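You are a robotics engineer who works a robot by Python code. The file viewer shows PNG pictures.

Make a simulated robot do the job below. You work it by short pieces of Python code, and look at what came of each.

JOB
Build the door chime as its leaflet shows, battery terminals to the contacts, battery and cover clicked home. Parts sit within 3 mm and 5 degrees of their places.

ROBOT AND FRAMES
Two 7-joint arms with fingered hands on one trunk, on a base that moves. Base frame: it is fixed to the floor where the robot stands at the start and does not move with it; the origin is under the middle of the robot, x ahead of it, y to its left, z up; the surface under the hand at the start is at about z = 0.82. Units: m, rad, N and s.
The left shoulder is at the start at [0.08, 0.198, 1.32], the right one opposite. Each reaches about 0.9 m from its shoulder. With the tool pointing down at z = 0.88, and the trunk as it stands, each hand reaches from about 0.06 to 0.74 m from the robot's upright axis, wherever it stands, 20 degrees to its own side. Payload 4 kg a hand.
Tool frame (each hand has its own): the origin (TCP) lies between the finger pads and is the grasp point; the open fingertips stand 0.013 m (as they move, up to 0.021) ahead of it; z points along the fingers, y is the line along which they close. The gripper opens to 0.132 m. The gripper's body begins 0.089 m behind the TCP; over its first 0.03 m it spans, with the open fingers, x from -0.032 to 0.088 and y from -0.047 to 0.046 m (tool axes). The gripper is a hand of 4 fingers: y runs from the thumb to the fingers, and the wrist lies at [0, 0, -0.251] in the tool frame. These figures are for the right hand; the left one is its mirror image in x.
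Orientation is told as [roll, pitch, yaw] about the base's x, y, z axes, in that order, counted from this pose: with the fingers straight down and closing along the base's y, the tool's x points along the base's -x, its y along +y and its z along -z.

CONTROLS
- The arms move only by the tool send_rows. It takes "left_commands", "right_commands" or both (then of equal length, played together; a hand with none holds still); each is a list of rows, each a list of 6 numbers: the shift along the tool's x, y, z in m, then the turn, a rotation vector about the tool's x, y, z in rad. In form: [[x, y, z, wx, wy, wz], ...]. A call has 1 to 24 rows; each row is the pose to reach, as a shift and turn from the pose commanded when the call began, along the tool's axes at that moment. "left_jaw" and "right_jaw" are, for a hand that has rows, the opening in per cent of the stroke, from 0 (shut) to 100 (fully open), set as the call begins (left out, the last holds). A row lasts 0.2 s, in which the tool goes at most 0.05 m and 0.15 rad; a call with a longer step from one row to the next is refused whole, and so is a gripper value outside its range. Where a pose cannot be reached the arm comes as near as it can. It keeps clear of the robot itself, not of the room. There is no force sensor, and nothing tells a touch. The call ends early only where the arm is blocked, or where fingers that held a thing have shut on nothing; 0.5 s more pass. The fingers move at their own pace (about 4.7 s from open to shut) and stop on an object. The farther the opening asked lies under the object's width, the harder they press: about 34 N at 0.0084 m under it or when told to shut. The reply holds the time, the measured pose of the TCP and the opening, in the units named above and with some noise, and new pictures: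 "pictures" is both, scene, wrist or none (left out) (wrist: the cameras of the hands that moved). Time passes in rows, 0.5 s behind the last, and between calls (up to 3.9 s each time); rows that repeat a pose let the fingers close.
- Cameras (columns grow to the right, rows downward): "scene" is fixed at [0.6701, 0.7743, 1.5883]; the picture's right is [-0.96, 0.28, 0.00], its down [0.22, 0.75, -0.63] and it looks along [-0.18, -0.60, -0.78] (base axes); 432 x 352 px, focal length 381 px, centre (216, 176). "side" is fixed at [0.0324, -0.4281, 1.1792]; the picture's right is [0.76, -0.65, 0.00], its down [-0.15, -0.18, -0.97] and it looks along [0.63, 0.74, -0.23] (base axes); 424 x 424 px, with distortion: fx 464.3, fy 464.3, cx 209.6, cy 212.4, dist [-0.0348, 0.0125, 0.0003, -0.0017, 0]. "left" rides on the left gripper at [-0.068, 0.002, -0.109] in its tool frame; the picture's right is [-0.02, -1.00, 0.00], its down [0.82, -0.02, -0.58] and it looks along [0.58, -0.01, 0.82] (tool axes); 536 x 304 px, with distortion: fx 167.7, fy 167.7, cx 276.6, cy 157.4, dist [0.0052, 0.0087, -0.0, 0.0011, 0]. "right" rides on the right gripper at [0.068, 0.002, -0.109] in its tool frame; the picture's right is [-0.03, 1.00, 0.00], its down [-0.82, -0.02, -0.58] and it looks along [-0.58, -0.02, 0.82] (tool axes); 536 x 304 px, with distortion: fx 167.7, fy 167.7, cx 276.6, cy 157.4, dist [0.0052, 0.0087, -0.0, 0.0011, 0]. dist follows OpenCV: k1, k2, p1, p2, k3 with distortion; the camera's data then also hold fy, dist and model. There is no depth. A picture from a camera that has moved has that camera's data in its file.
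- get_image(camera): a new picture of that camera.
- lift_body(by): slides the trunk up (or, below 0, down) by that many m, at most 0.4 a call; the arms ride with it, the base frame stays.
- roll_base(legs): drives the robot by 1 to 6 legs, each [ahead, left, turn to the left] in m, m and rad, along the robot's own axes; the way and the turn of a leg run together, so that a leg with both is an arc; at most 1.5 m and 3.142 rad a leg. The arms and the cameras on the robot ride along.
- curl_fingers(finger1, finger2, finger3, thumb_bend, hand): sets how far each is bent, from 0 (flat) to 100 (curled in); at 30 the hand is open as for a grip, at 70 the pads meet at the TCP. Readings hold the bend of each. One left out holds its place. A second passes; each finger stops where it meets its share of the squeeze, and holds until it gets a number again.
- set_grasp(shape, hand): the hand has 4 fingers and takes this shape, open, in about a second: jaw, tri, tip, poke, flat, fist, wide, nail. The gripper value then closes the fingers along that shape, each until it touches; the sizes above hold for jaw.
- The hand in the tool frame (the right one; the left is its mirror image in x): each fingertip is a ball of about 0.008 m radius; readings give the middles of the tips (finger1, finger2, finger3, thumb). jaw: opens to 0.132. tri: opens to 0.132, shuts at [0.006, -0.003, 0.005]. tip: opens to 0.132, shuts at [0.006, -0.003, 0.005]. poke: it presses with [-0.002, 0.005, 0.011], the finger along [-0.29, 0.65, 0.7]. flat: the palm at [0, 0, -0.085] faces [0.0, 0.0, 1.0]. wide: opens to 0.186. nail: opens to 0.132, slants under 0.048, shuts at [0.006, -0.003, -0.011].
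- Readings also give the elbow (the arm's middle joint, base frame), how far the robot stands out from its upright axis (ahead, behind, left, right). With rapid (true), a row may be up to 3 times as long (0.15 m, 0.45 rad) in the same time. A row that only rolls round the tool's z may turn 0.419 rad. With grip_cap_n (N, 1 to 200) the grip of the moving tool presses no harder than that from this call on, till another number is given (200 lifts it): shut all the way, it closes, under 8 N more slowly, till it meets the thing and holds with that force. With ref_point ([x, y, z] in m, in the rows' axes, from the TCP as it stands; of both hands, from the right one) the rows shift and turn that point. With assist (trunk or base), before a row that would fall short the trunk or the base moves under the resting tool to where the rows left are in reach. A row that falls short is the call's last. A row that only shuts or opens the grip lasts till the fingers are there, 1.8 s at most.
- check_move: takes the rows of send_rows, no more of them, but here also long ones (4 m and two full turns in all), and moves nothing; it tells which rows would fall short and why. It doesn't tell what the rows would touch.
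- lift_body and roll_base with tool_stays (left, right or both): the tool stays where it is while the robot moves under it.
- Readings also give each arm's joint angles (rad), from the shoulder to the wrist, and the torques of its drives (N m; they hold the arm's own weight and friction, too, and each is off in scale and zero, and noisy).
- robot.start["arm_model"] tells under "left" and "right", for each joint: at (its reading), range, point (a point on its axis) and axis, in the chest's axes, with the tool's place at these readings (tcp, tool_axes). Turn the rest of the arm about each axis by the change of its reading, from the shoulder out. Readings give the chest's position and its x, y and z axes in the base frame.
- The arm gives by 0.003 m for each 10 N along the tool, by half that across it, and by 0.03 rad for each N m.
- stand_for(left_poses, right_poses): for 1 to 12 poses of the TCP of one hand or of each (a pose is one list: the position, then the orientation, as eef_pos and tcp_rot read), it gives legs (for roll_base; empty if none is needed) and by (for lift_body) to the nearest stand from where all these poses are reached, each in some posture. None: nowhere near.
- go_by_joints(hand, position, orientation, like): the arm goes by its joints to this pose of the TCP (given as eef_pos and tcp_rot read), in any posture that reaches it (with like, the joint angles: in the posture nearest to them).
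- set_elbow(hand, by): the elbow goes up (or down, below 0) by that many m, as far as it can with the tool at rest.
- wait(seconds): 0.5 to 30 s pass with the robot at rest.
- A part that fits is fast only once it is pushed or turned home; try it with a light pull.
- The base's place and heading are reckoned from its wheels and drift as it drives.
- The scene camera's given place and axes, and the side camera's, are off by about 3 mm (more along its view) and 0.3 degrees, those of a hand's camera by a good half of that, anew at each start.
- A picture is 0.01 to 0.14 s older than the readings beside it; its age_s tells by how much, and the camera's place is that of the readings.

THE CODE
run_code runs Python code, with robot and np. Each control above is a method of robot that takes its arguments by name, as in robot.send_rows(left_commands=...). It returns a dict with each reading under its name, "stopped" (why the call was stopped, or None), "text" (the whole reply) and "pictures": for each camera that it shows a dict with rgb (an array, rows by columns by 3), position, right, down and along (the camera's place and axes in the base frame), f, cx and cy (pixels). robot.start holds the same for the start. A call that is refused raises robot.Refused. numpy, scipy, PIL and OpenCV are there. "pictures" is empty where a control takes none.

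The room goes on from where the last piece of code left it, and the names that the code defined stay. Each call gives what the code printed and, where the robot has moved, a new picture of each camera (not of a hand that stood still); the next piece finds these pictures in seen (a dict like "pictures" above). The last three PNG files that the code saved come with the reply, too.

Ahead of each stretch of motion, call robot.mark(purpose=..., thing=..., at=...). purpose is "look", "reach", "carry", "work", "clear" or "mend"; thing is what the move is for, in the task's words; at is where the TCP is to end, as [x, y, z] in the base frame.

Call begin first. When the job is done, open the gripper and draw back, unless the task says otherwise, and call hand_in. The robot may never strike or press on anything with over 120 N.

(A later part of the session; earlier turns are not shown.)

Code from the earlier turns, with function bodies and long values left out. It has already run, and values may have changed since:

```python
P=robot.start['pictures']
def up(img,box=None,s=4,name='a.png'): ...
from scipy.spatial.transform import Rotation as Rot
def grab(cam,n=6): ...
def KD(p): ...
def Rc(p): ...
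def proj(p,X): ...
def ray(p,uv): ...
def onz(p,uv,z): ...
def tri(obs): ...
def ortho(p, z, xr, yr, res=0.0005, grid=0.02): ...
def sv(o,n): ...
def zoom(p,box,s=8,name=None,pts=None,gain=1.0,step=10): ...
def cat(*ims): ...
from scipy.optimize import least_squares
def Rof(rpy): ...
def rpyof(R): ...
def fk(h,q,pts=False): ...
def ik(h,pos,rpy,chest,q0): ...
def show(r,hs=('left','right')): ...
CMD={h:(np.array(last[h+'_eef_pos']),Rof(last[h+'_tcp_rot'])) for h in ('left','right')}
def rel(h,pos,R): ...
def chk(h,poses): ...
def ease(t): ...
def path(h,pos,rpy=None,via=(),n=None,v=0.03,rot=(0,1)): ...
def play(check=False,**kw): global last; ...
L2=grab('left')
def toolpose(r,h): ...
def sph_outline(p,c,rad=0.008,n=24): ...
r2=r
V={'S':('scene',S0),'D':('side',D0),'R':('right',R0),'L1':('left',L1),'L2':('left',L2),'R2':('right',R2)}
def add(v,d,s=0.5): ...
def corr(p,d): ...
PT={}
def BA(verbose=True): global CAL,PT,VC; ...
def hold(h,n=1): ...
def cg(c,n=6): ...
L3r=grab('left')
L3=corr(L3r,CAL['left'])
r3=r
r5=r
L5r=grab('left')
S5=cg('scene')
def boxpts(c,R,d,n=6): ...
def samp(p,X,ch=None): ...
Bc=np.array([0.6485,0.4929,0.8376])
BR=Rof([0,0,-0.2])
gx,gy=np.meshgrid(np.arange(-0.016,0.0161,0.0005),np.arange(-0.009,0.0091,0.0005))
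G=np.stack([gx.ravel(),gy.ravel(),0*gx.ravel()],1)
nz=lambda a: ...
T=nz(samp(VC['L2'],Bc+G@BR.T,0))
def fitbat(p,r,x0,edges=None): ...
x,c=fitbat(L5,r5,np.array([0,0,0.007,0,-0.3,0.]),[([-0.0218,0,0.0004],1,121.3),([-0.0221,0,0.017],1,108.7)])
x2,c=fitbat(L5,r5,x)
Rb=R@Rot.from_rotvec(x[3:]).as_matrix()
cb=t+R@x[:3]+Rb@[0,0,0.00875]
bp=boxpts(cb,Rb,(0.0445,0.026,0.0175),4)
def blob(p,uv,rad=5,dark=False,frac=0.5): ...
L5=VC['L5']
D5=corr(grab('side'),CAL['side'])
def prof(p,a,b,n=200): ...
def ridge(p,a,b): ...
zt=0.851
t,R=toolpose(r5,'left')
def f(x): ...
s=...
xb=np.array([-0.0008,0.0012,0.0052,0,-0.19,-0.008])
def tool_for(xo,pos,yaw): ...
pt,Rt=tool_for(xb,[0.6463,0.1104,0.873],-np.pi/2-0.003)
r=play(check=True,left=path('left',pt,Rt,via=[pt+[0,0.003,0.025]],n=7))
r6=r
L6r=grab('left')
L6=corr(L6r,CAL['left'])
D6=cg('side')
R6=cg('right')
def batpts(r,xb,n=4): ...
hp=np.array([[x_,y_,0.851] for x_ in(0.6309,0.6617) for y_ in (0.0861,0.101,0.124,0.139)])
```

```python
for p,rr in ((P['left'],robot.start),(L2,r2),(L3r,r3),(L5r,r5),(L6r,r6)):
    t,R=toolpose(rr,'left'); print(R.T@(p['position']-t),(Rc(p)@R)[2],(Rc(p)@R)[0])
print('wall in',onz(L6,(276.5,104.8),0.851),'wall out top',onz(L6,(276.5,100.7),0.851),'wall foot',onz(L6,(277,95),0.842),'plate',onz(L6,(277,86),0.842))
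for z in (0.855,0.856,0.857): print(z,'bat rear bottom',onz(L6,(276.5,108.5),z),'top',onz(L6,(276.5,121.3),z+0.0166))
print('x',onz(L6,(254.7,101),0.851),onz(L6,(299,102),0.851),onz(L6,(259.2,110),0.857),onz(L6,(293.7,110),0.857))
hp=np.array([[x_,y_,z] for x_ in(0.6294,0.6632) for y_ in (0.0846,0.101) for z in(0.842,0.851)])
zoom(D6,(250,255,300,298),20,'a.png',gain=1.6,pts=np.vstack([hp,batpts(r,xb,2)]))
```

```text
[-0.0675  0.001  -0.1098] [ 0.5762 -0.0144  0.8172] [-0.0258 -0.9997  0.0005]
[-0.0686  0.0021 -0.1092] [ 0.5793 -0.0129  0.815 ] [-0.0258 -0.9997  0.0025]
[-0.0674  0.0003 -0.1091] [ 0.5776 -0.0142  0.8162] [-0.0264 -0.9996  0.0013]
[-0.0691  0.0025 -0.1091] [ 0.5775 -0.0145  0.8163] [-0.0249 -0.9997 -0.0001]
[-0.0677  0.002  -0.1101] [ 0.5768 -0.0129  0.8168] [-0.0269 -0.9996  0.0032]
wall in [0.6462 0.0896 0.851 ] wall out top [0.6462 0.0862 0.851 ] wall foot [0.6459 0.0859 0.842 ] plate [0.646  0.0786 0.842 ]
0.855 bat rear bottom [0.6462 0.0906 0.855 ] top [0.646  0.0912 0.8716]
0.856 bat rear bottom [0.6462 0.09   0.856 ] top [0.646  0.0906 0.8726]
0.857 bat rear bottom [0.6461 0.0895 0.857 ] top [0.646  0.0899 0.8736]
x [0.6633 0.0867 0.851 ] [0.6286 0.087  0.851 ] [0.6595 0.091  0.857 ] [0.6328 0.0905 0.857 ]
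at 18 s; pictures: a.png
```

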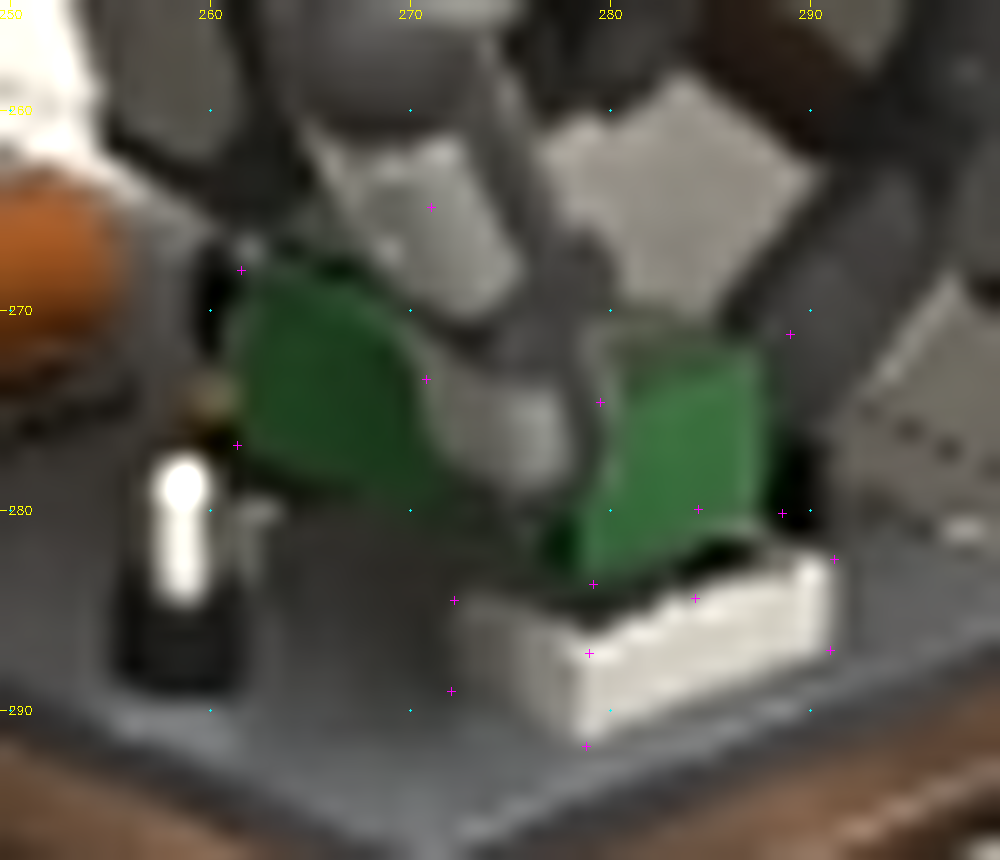

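```python
r=play(left=path('left',CMD['left'][0]+[0,0.0001,-0.0115],n=6)); r7=r
L7=cg('left');D7=cg('side');R7=cg('right')
seat=boxpts([0.6463,0.1107,0.842+0.00875],Rof([0,0,-np.pi/2]),(0.0445,0.026,0.0175),2)
zoom(L7,(215,80,340,190),8,'a.png',gain=1.3,pts=hp)
sv(cat(zoom(D7,(250,255,300,298),15,gain=1.6,pts=seat),zoom(R7,(255,185,310,240),11,gain=1.6)),'b.png')
```

```text
left cmd [0.6451 0.1103 0.8668] [-0.0008  0.19   -1.5819] err mm [-0.0019 -1.4167  3.6416]
stopped None clock 19.7
left [0.6451 0.1089 0.8704] [ 0.006  0.188 -1.581] w 0.0193 bend [64.0, 73.0, 73.0, 64.0]
  tips [[-0.018, 0.019, 0.0046], [0.0181, 0.0052, -0.0016], [0.0179, -0.004, -0.0002], [-0.0197, -0.0165, 0.0045]]
  q [-0.291, 0.007, 0.981, 0.81, 0.672, -2.332, 1.096] tau [-0.6, 10.82, 10.14, 5.58, 0.0, 0.3, -0.03] elb [0.3462, 0.1524, 1.0854]
chest [0.1171, -0.0008, 1.3146] [0.1148, 0.0009, 0.001]
at 20 s; pictures: scene, left, side, a.png, b.png
```

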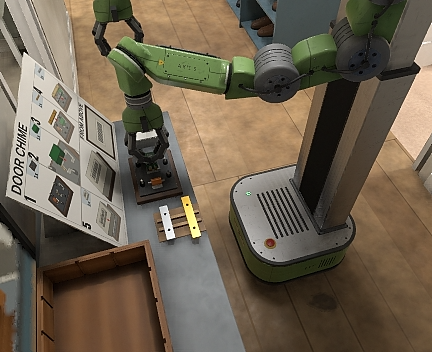

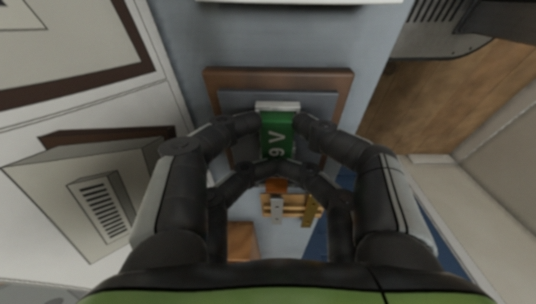

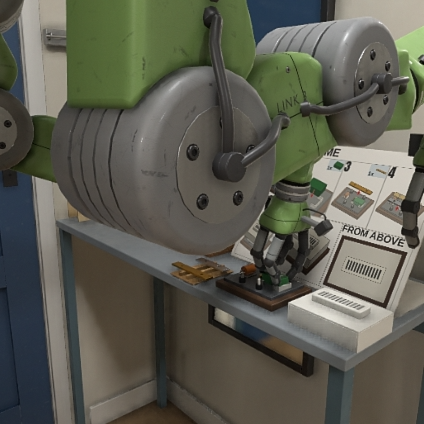

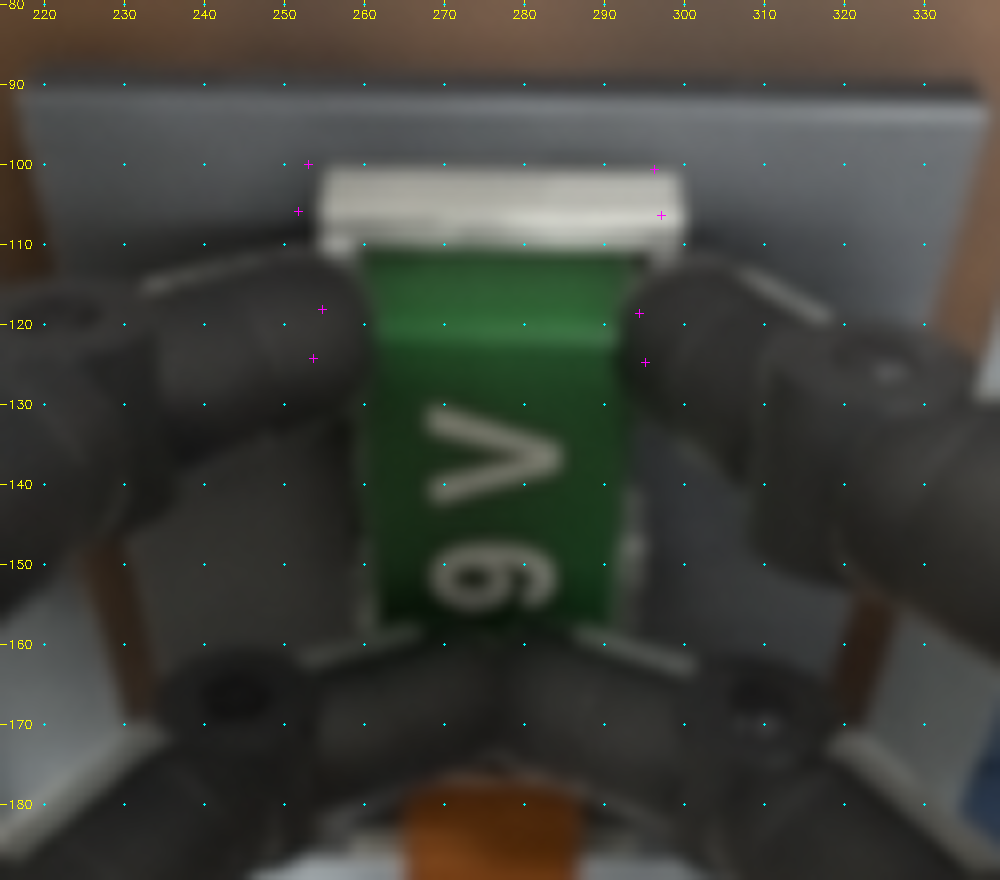

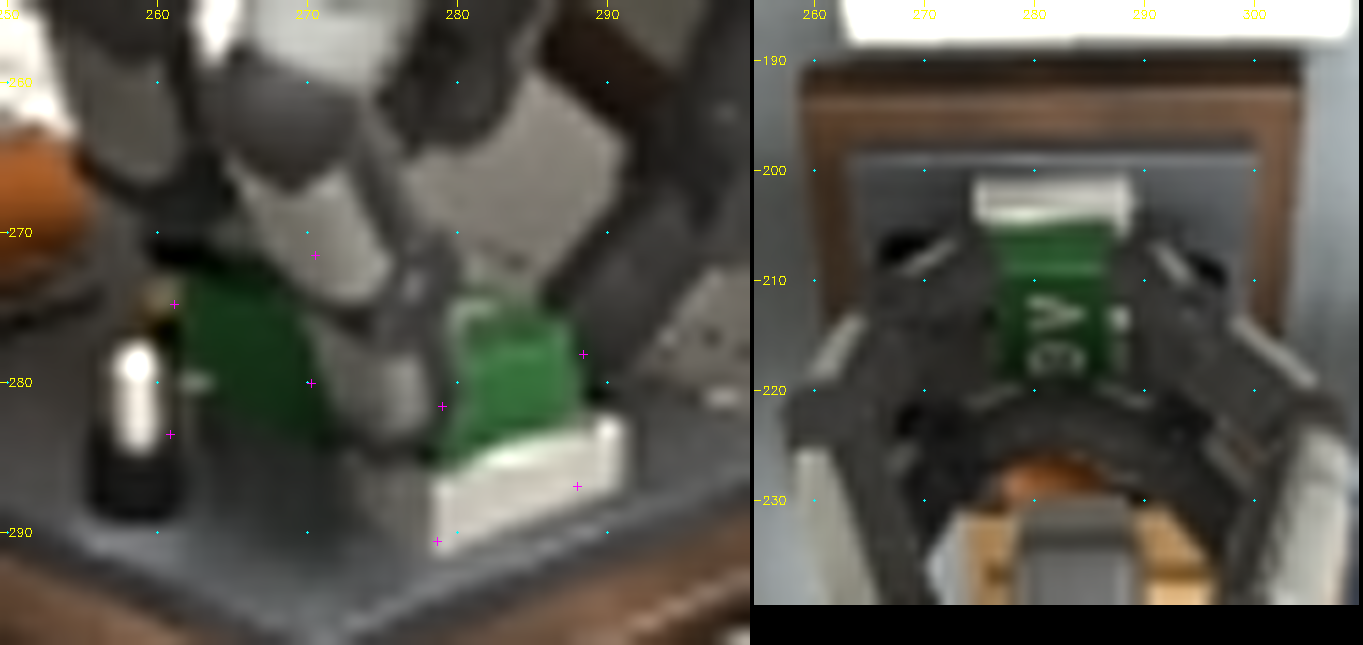

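```python
print('contacts',tri([(VC['L5'],(271,105.3)),(VC['D'],(265,273.7)),(VC['S'],(150,168.5)),(VC['R'],(337,89))]),tri([(VC['L5'],(283.3,105.5)),(VC['D'],(260.4,275.2)),(VC['S'],(155.5,167.3)),(VC['R'],(338.2,82.3))]))
robot.mark(purpose='work',thing='battery',at=[0.6451,0.1103,0.8648])
r=play(left=path('left',CMD['left'][0]+[0,0,-0.004],n=4)); r8=r
L8=cg('left');D8=cg('side');R8=cg('right')
zoom(L8,(215,80,340,190),8,'a.png',gain=1.3,pts=hp)
sv(cat(zoom(D8,(250,255,300,298),15,gain=1.6,pts=seat),zoom(R8,(255,185,310,240),11,gain=1.6)),'b.png')
```

```text
contacts (array([0.6529, 0.1401, 0.8553]), [array([-0.3 ,  0.03]), array([ 0.43, -0.35]), array([0.4 , 0.26]), array([-0.13, -0.12])]) (array([0.64  , 0.14  , 0.8555]), [array([0.45, 0.16]), array([ 0.39, -0.31]), array([-0.01,  0.29]), array([-0.12, -0.23])])
left cmd [0.6451 0.1103 0.8628] [-0.0008  0.19   -1.5819] err mm [ 0.0981 -1.7167  4.4416]
stopped None clock 20.7
left [0.6452 0.1086 0.8672] [ 0.004  0.19  -1.581] w 0.0193 bend [64.0, 73.0, 73.0, 64.0]
  tips [[-0.018, 0.019, 0.0046], [0.0181, 0.0052, -0.0016], [0.0182, -0.0029, -0.0009], [-0.0192, -0.0169, 0.0036]]
  q [-0.293, 0.01, 0.972, 0.806, 0.665, -2.321, 1.093] tau [-0.74, 9.18, 8.96, 5.06, 0.1, -0.01, 0.03] elb [0.351, 0.1499, 1.0831]
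chest [0.1173, -0.0008, 1.3146] [0.1148, 0.0009, 0.001]
at 21 s; pictures: scene, left, side, a.png, b.png
```

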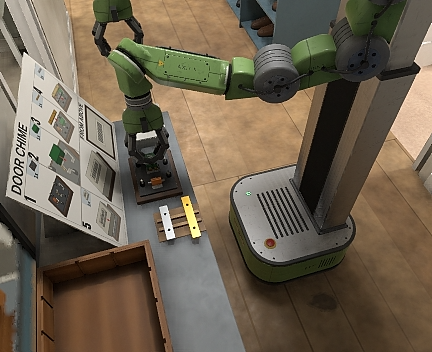

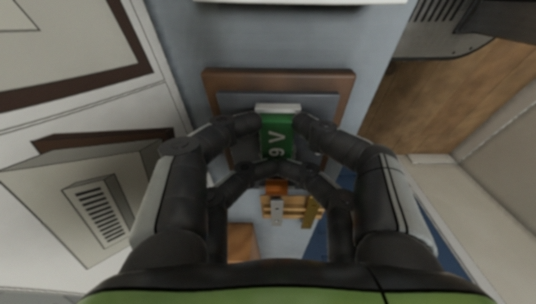

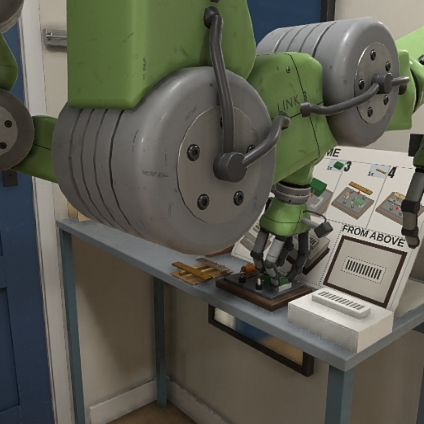

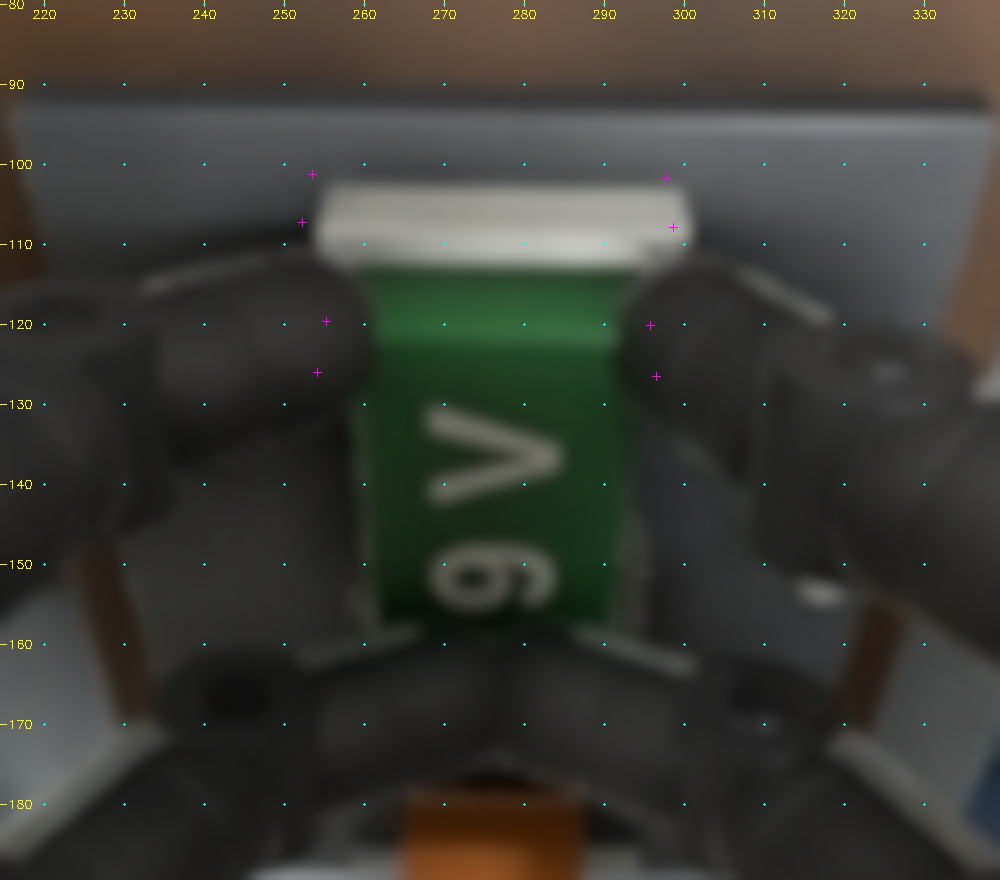

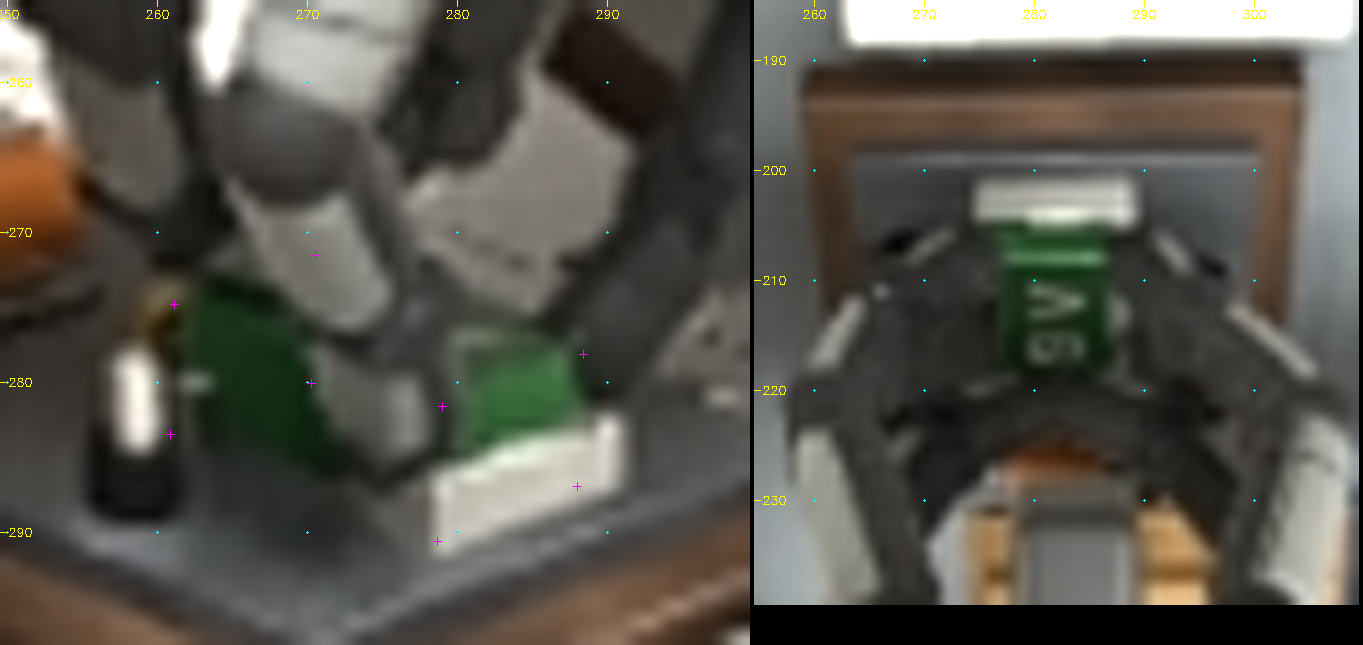

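```python
r=play(left=path('left',CMD['left'][0]+[0,0.0005,-0.005],n=4)); r9=r
L9=cg('left');D9=cg('side');R9=cg('right')
zoom(L9,(215,80,340,190),8,'a.png',gain=1.3,pts=hp)
sv(cat(zoom(D9,(250,255,300,298),15,gain=1.6,pts=seat),zoom(R9,(255,185,310,240),11,gain=1.6)),'b.png')
for p in (L6,L7,L8,L9):
    print(np.round(p['rgb'][98:128,270:284,0].mean(1)).astype(int).tolist()); print('  ',np.round(p['rgb'][98:128,270:284,1].mean(1)).astype(int).tolist())
```

```text
left cmd [0.6451 0.1108 0.8578] [-0.0008  0.19   -1.5819] err mm [ 0.3981 -2.1167  8.9416]
stopped None clock 21.5
left [0.6455 0.1087 0.8667] [ 0.006  0.185 -1.582] w 0.0198 bend [64.0, 73.0, 73.0, 64.0]
  tips [[-0.0177, 0.0191, 0.0041], [0.0179, 0.0047, -0.0013], [0.0183, -0.0051, -0.0008], [-0.0176, -0.0167, 0.0043]]
  q [-0.29, 0.017, 0.965, 0.806, 0.663, -2.313, 1.084] tau [0.38, 6.81, 5.63, 2.62, 0.03, 0.75, 0.02] elb [0.3494, 0.1514, 1.0824]
chest [0.115, -0.0012, 1.314] [0.1147, 0.0009, 0.001]
[139, 141, 148, 157, 159, 148, 114, 65, 25, 14, 22, 35, 42, 41, 39, 39, 38, 38, 37, 37, 36, 38, 41, 42, 38, 30, 26, 26, 25, 24]
   [139, 140, 148, 158, 160, 149, 115, 66, 27, 19, 34, 57, 73, 78, 78, 78, 78, 78, 77, 77, 77, 80, 83, 82, 74, 62, 55, 52, 50, 48]
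[68, 66, 75, 99, 121, 130, 133, 137, 143, 143, 130, 116, 94, 59, 37, 34, 35, 36, 37, 37, 36, 38, 41, 43, 38, 31, 27, 26, 26, 25]
   [70, 68, 76, 99, 121, 129, 132, 137, 143, 144, 132, 120, 101, 73, 58, 60, 64, 68, 70, 72, 74, 77, 82, 82, 74, 63, 56, 54, 52, 49]
[66, 63, 59, 57, 65, 90, 113, 121, 122, 124, 130, 137, 139, 134, 111, 71, 41, 34, 35, 36, 37, 37, 40, 40, 36, 29, 25, 24, 24, 23]
   [69, 65, 61, 59, 66, 90, 113, 121, 121, 123, 130, 138, 141, 136, 117, 83, 59, 58, 63, 67, 70, 74, 78, 77, 70, 60, 53, 51, 49, 46]
[68, 65, 62, 59, 63, 85, 110, 120, 121, 123, 130, 140, 138, 129, 111, 76, 45, 35, 35, 36, 37, 38, 40, 41, 38, 31, 26, 25, 24, 24]
   [70, 67, 64, 61, 65, 86, 110, 120, 121, 122, 130, 140, 139, 131, 116, 87, 63, 59, 63, 66, 70, 73, 78, 78, 73, 63, 55, 52, 50, 48]
at 22 s; pictures: scene, side, a.png, b.png
```

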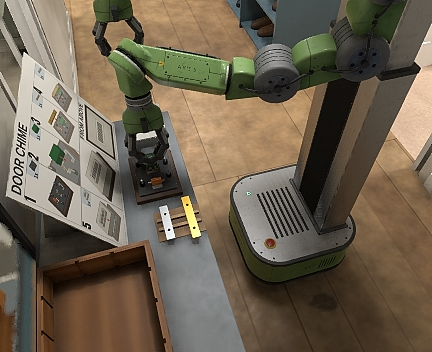

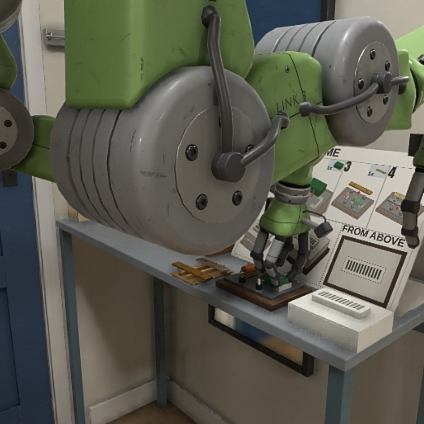

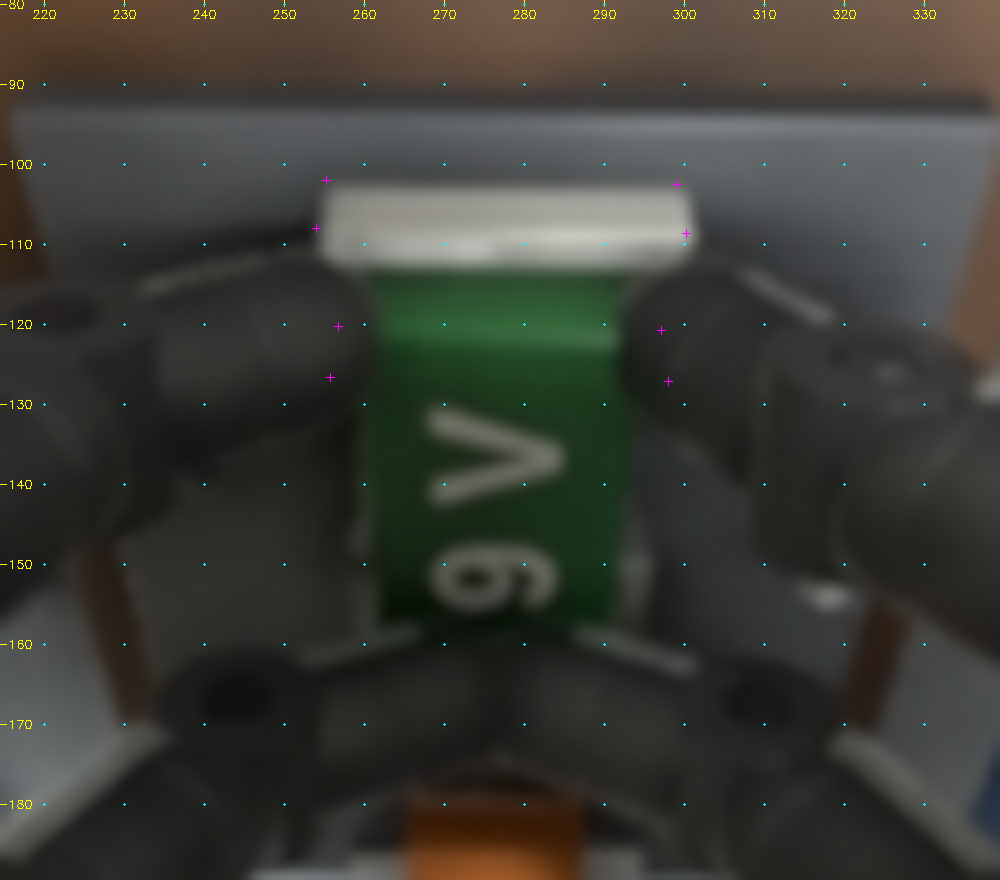

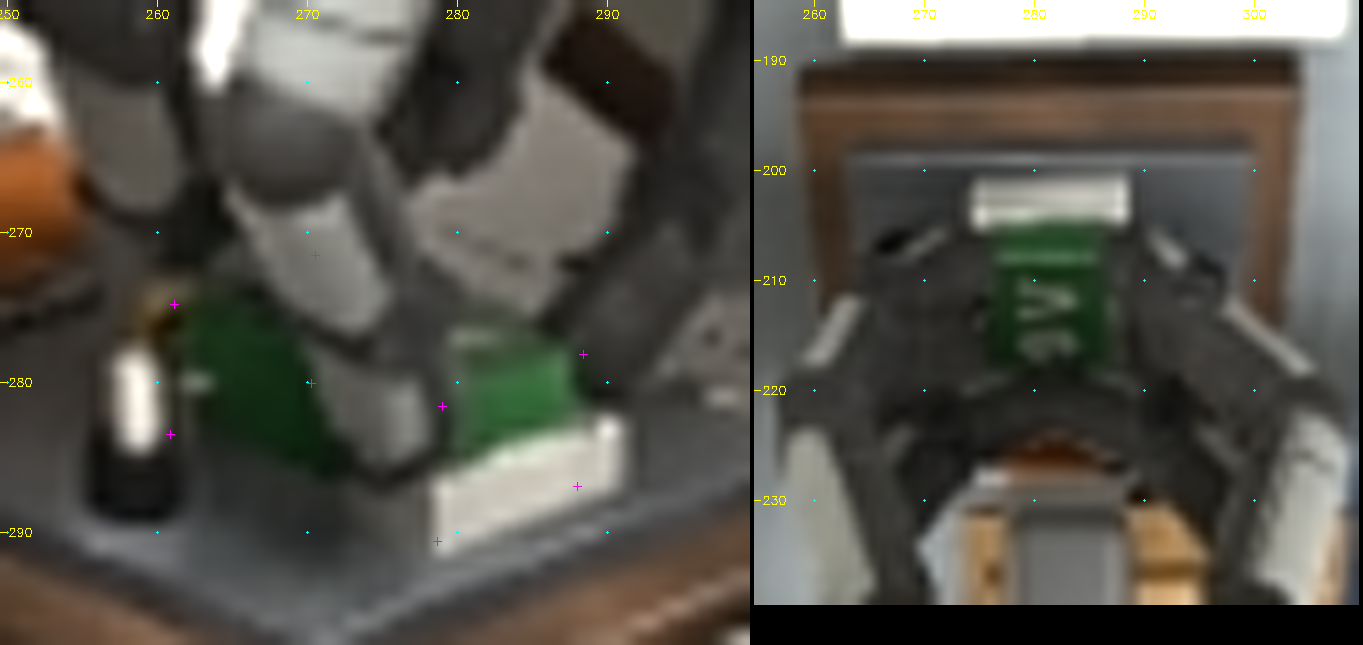

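```python
def chain(h,*segs):
    keep=CMD[h]; out=[]
    for s in segs:
        out+=hold(h,s) if isinstance(s,int) else path(h,**s); CMD[h]=out[-1]
    CMD[h]=keep; return out
robot.mark(purpose='work',thing='battery',at=[0.6463,0.111,0.871])
r=play(left=chain('left',dict(pos=[0.6451,0.1103,0.8675],n=3),1,dict(pos=[0.6463,0.1115,0.880],rpy=[0,0,-np.pi/2],n=5)),left_jaw=25); r10=r
L10r=grab('left');L10=corr(L10r,CAL['left']);D10=cg('side');R10=cg('right')
zoom(L10,(215,70,340,190),8,'a.png',gain=1.3,pts=np.vstack([hp,seat]))
sv(cat(zoom(D10,(250,255,300,298),15,gain=1.6,pts=seat),zoom(R10,(255,185,310,240),11,gain=1.6)),'b.png')
```

```text
left cmd [0.6463 0.1115 0.88  ] [ 0.      0.     -1.5708] err mm [ 0.  -0.7  1. ]
stopped None clock 23.7
left [0.6463 0.1108 0.881 ] [ 0.002  0.005 -1.573] w 0.035 bend [60.0, 60.0, 60.0, 59.0]
  tips [[-0.0177, 0.0245, 0.0049], [0.0182, 0.0242, 0.005], [0.0174, -0.0245, 0.0046], [-0.018, -0.0252, 0.0048]]
  q [-0.192, -0.037, 1.009, 0.881, 0.866, -2.344, 1.059] tau [-0.62, 12.13, 12.91, 7.34, -0.12, -0.09, 0.07] elb [0.3438, 0.1686, 1.0854]
chest [0.118, 0.0001, 1.3165] [0.1148, 0.0009, 0.001]
at 24 s; pictures: scene, left, side, a.png, b.png
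```

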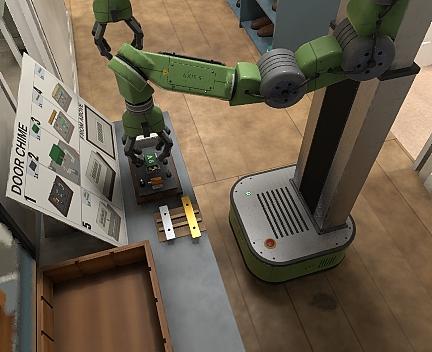

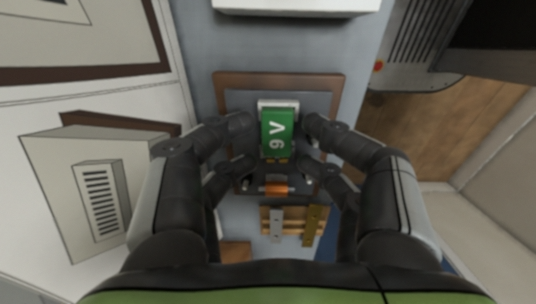

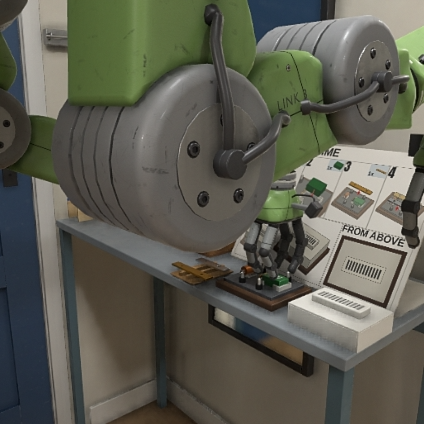

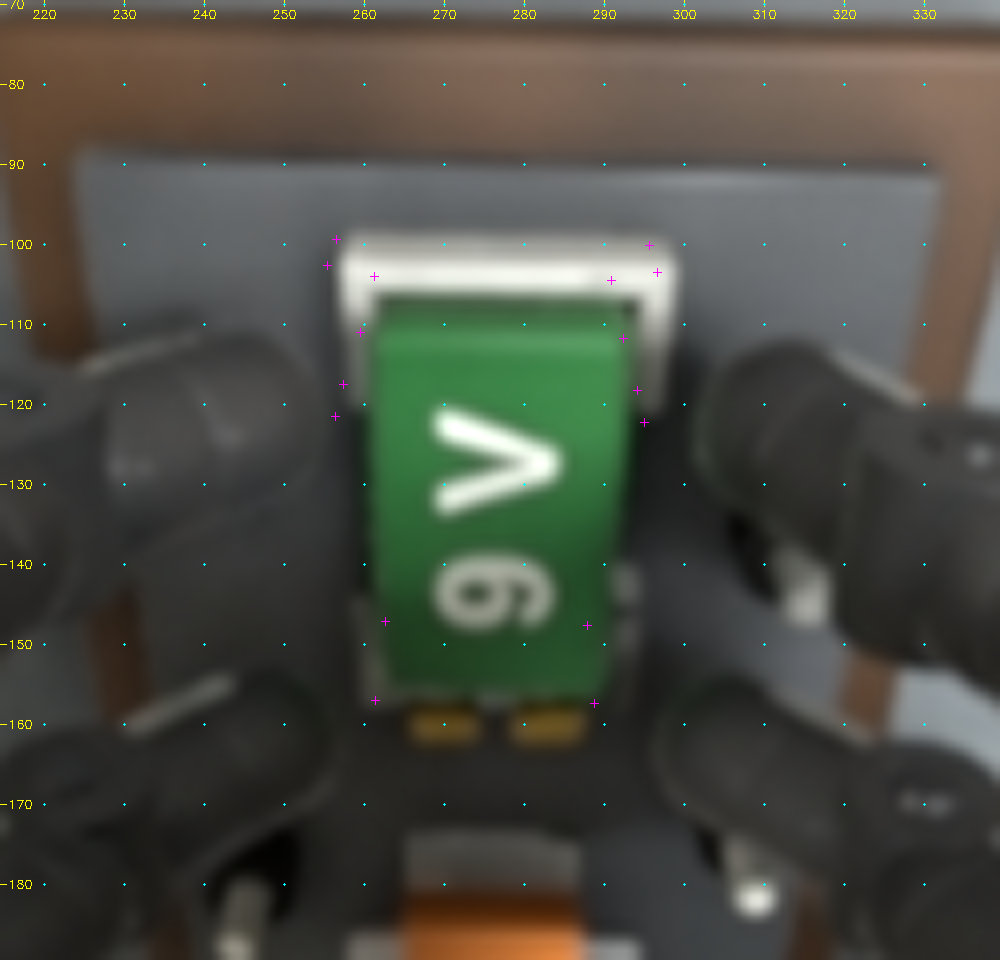

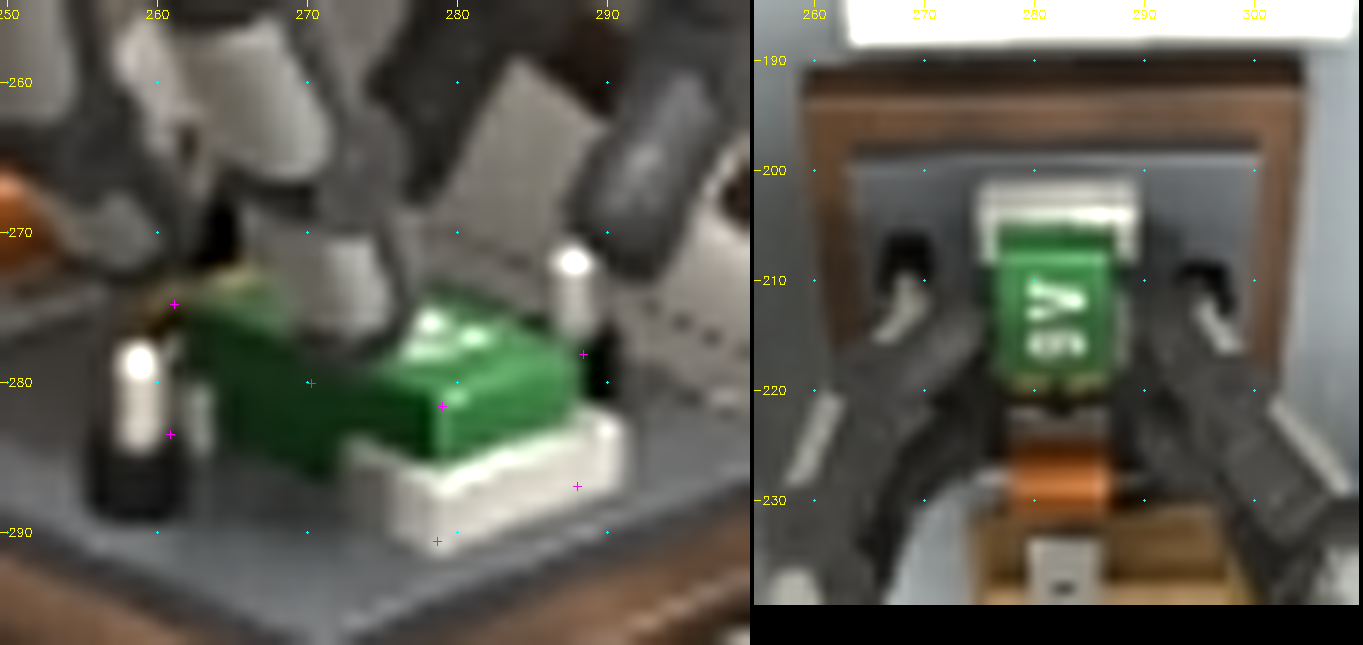

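```python
r=play(left=chain('left',dict(pos=[0.6463,0.1113,0.8755],n=5),dict(pos=[0.6463,0.1113,0.860],n=6)),left_jaw=0,grip_cap_n=34); r11=r
L11=cg('left');D11=cg('side');R11=cg('right')
zoom(L11,(215,70,340,190),8,'a.png',gain=1.3,pts=np.vstack([hp,seat]))
sv(cat(zoom(D11,(250,255,300,298),15,gain=1.6,pts=seat),zoom(R11,(255,185,310,240),11,gain=1.6)),'b.png')
```

```text
left cmd [0.6463 0.1113 0.86  ] [ 0.      0.     -1.5708] err mm [-1.2 -1.4 12.7]
stopped None clock 27.4
left [0.6451 0.1099 0.8727] [ 0.011 -0.001 -1.577] w 0.0002 bend [72.0, 72.0, 72.0, 71.0]
  tips [[-0.0179, 0.0036, 0.0034], [0.0187, 0.0041, 0.0032], [0.018, -0.004, 0.0039], [-0.0172, -0.0042, 0.0031]]
  q [-0.188, -0.023, 0.972, 0.88, 0.84, -2.299, 1.023] tau [0.07, 5.25, 3.71, 1.72, -0.36, 1.1, 0.03] elb [0.3448, 0.1657, 1.0813]
chest [0.1119, -0.002, 1.3162] [0.1146, 0.0009, 0.001]
at 27 s; pictures: scene, right, left, side, a.png, b.png
```

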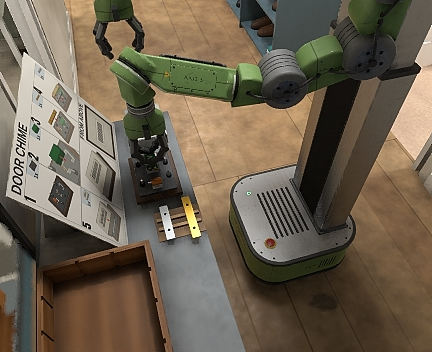

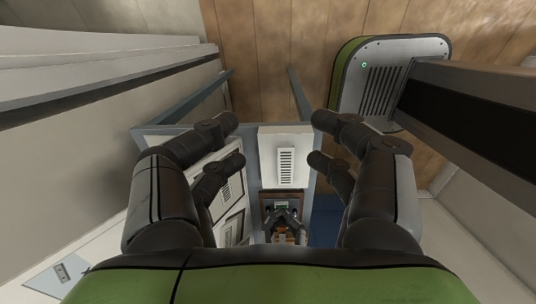

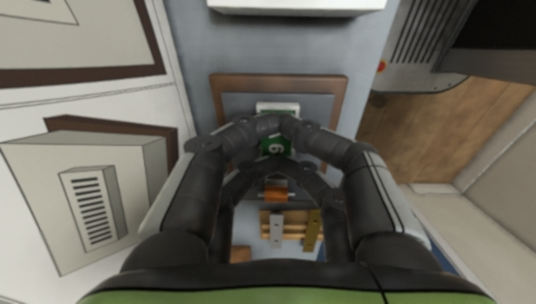

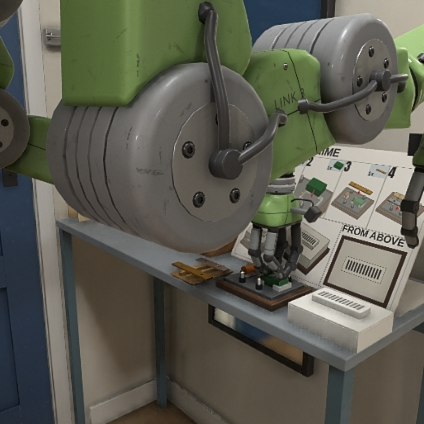

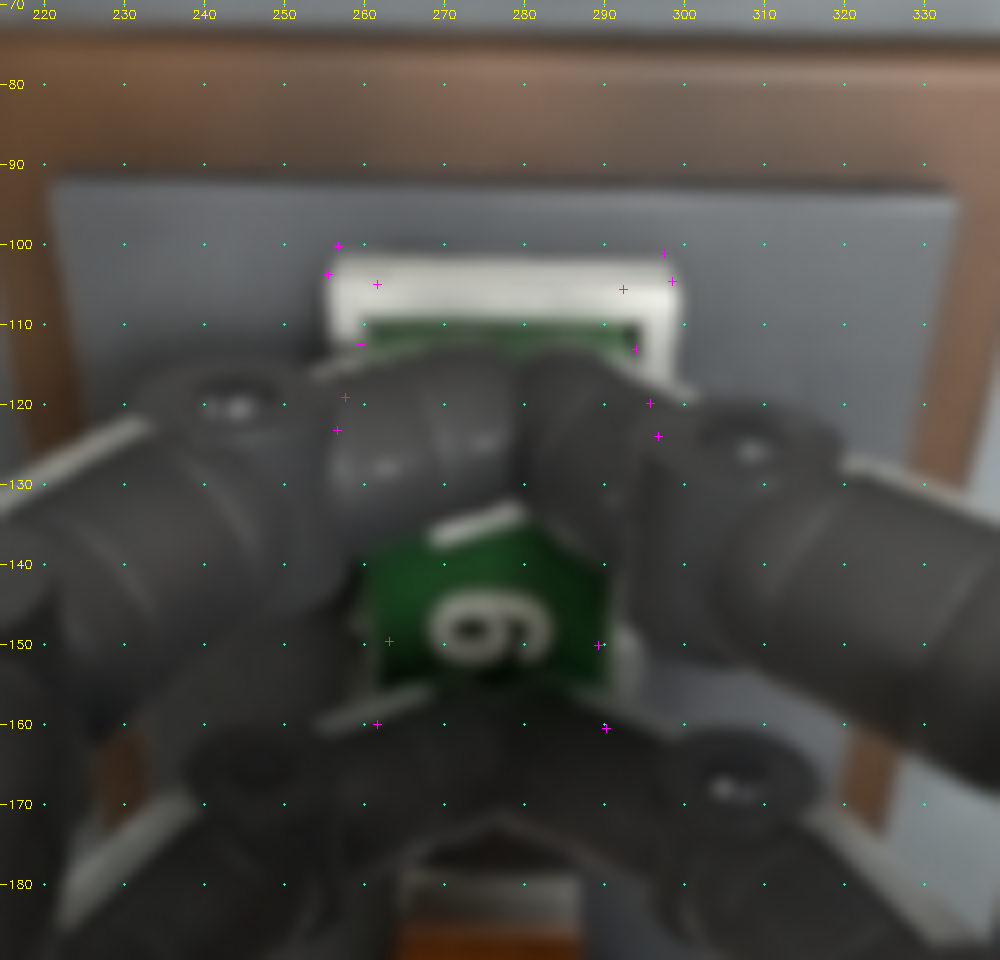

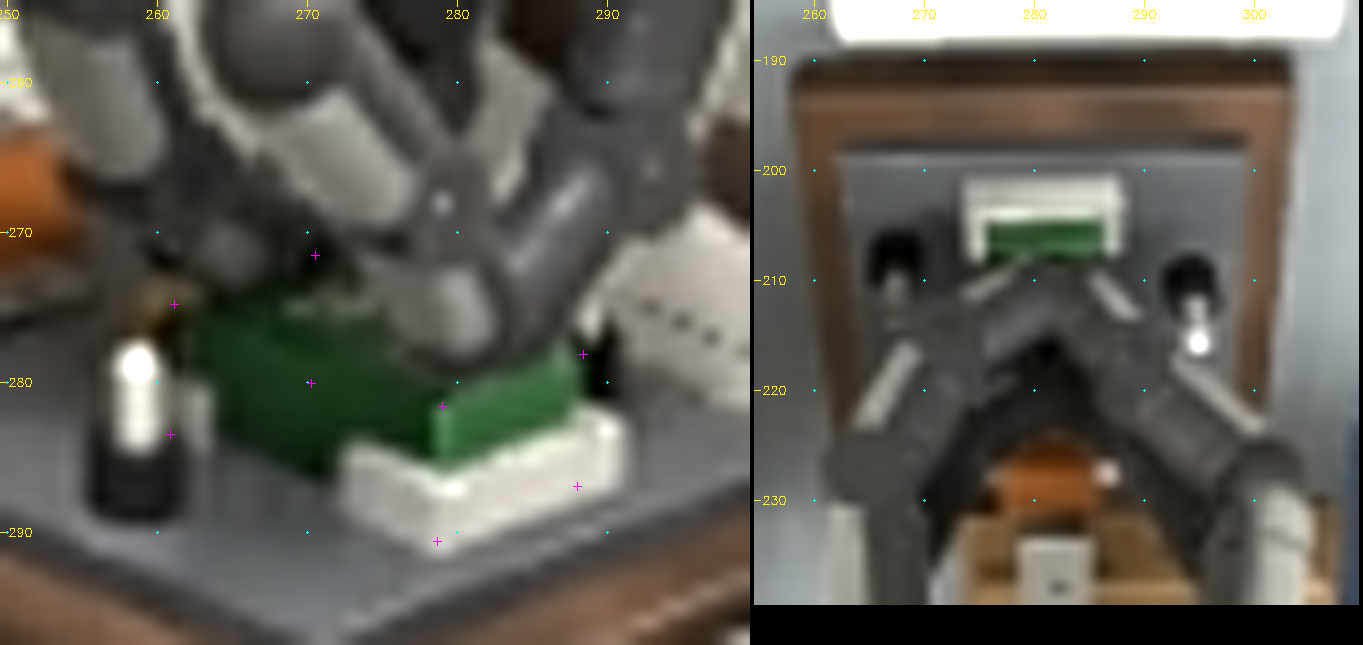

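```python
def boxfit_view(p,pts,box,s,g): return zoom(p,box,s,gain=g,pts=pts)
b0=boxpts(Bc+BR@[0.0003,0,0.00875],BR,(0.0445,0.026,0.0175),3)
txt=[BR.T@(onz(VC['L2'],uv,Bc[2])-Bc) for uv in ((275.8,118.3),(276.5,104.6))]; print(txt)
SR=Rof([0,0,-np.pi/2]); sp=np.vstack([boxpts([0.6465,0.1105,0.842+0.00875],SR,(0.0445,0.026,0.0175),3),hp,[np.array([0.6465,0.1102,0.8595])+SR@t for t in txt]])
sv(cat(zoom(VC['D'],(144,232,176,256),22,gain=1.5,pts=np.vstack([b0,[Bc+BR@t for t in txt]])),zoom(D10,(255,266,295,296),22,gain=1.6,pts=sp)),'a.png')
for nm,uL,uR,uD in (('9',(276.2,143.6),(281.6,215.8),None),('V',(276.4,127),(281.6,211.2),(279,276.6))):
    o=[(L10,uL),(R10,uR)]+([(D10,uD)] if uD else []); print(nm,tri(o))
print(np.round(D10['rgb'][278:292,264:274,1]).astype(int)); print(np.round(D10['rgb'][278:292,264:274,0]).astype(int))
print(np.round(D11['rgb'][278:292,264:274,1]-D11['rgb'][278:292,264:274,0]).astype(int))
```

```text
[array([0.0081, 0.0001, 0.    ]), array([-0.008 , -0.0003,  0.    ])]
9 (array([0.6459, 0.117 , 0.8612]), [array([-0.31, -0.  ]), array([ 0.11, -0.  ])])
V (array([0.646 , 0.1   , 0.8618]), [array([-0.31, -0.86]), array([0.01, 0.49]), array([-0.1 ,  0.35])])
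[[26 27 26 27 27 28 31 30 36 34]
 [26 28 28 30 29 28 30 29 31 37]
 [31 27 28 30 29 30 30 29 30 34]
 [39 22 25 28 29 29 29 28 28 30]
 [33 21 24 26 27 28 30 30 30 30]
 [36 20 24 26 26 26 28 27 26 30]
 [38 23 24 25 25 26 26 26 35 60]
 [30 28 29 29 24 23 23 23 36 64]
 [33 32 36 35 35 31 21 18 33 50]
 [36 35 36 36 34 32 33 30 35 48]
 [37 36 37 34 32 32 34 34 39 48]
 [40 40 38 34 34 33 34 36 37 45]
 [49 51 50 47 45 42 43 43 45 51]
 [58 59 59 56 54 52 52 52 52 61]]
[[14 14 12 12 14 18 26 29 36 32]
 [15 15 14 14 14 15 20 22 26 31]
 [21 14 13 14 13 14 16 16 18 22]
 [30 10 11 12 12 12 11 11 12 14]
 [26 10 10 11 11 11 11 11 11 12]
 [30 10 11 11 10  9 10 10 10 14]
 [34 16 14 13 11 10 10 10 21 50]
 [28 24 23 21 14 12 10 10 26 58]
 [31 30 34 31 30 24 12  9 27 48]
 [35 34 36 34 32 30 29 26 32 47]
 [36 34 36 34 32 30 32 32 38 48]
 [38 39 37 33 32 31 33 34 36 45]
 [47 49 48 45 43 40 41 41 43 49]
 [56 57 57 54 52 50 50 50 51 59]]
[[14 15 17 17 18 18 18 17 15 14]
 [12 14 16 17 17 18 19 19 17 16]
 [10 13 15 16 17 17 18 19 18 18]
 [ 8 12 13 14 16 17 18 18 18 19]
 [ 7 10 12 13 15 16 17 17 18 18]
 [ 5  8 10 12 13 14 15 15 15 15]
 [ 4  6  8  9 11 13 13 12 11  9]
 [ 2  3  4  6  8 10 11 10  7  5]
 [ 1  2  2  3  5  6  7  6  4  1]
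 [ 1  1  2  2  2  3  3  3  2  0]
 [ 1  2  1  1  1  2  2  2  1  0]
 [ 1  1  1  1  2  2  2  2  1  0]
 [ 2  1  1  2  2  2  2  2  1  1]
 [ 2  2  2  2  2  2  3  2  1  2]]
at 27 s; pictures: a.png
```

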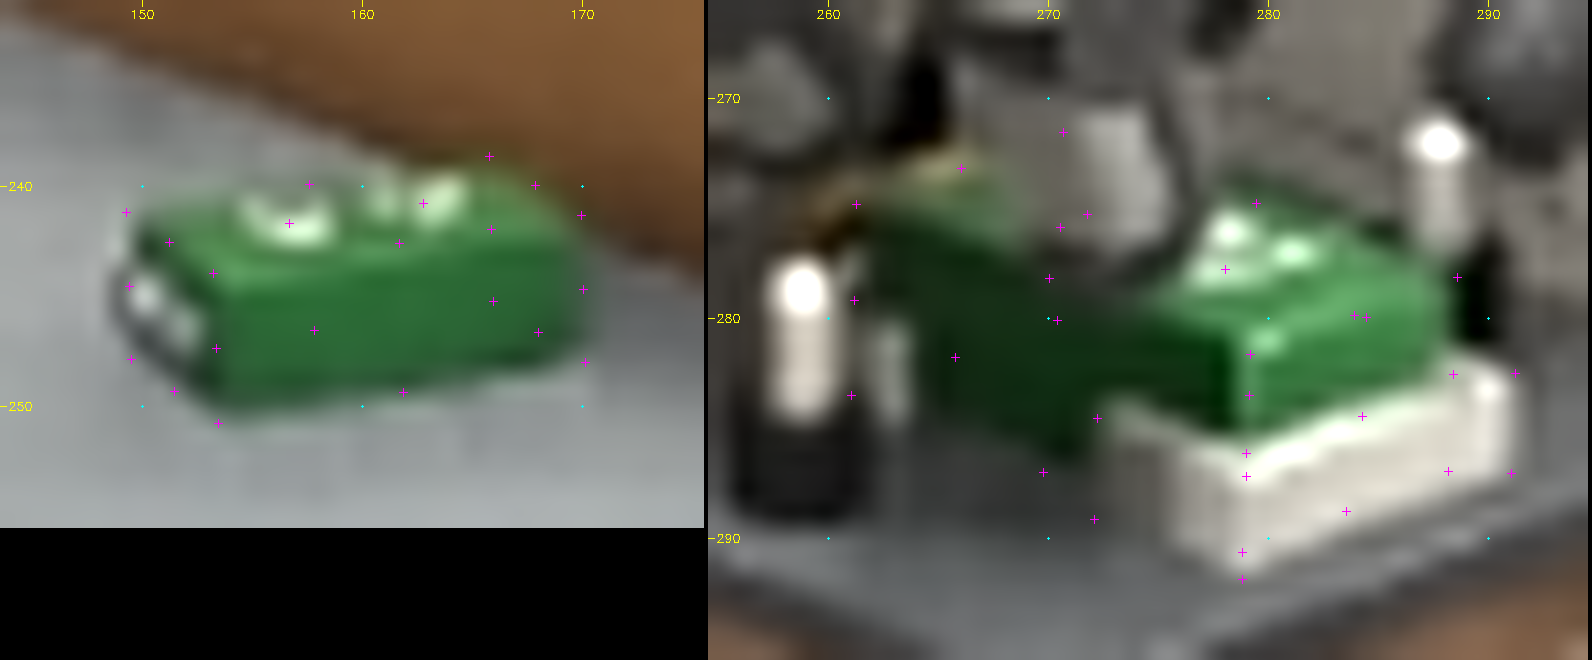

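```python
lum=lambda p:np.asarray(p['rgb'],float)@[0.299,0.587,0.114]
D11=cg('side',16)
for nm,p in (('7',D7),('8',D8),('9',D9),('10',D10),('11',D11)):
    print(nm,[np.round(lum(p)[281:290,u]).astype(int).tolist() for u in (266,268,270)])
for nm,p in (('10',D10),('11',D11)):
    print(nm,[np.round(lum(p)[277:290,u]).astype(int).tolist() for u in (279,287)])
print(proj(D11,[[0.6333,y,0.8425] for y in (0.112,0.108,0.104)]))
sv(cat(*[zoom(p,(260,272,292,294),15,gain=3.0) for p in (D9,D10,D11)]),'a.png')
```

```text
7 [[22, 22, 23, 23, 26, 26, 29, 30, 34], [21, 21, 21, 23, 24, 24, 26, 26, 28], [19, 17, 17, 20, 24, 25, 26, 26, 27]]
8 [[22, 20, 20, 21, 25, 27, 28, 29, 33], [22, 21, 21, 20, 24, 27, 28, 27, 27], [22, 17, 16, 17, 15, 23, 27, 28, 24]]
9 [[20, 18, 19, 20, 25, 28, 29, 30, 33], [20, 19, 19, 18, 21, 27, 27, 27, 27], [19, 17, 17, 16, 15, 23, 27, 27, 25]]
10 [[19, 18, 19, 20, 26, 35, 36, 37, 38], [22, 20, 19, 19, 20, 33, 33, 32, 33], [22, 22, 21, 20, 18, 17, 31, 33, 34]]
11 [[22, 19, 17, 20, 37, 47, 49, 51, 50], [25, 22, 21, 19, 19, 38, 42, 43, 45], [26, 24, 21, 18, 14, 15, 44, 47, 47]]
10 [[108, 124, 74, 76, 88, 72, 69, 65, 60, 119, 157, 125, 122], [71, 73, 79, 68, 66, 66, 93, 145, 140, 137, 139, 120, 80]]
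11 [[59, 41, 23, 31, 27, 70, 66, 63, 57, 94, 152, 126, 123], [47, 67, 71, 56, 54, 56, 89, 143, 140, 136, 140, 120, 77]]
[[269.0863 286.5198]
 [270.6849 287.1609]
 [272.2943 287.8063]]
at 27 s; pictures: a.png
```

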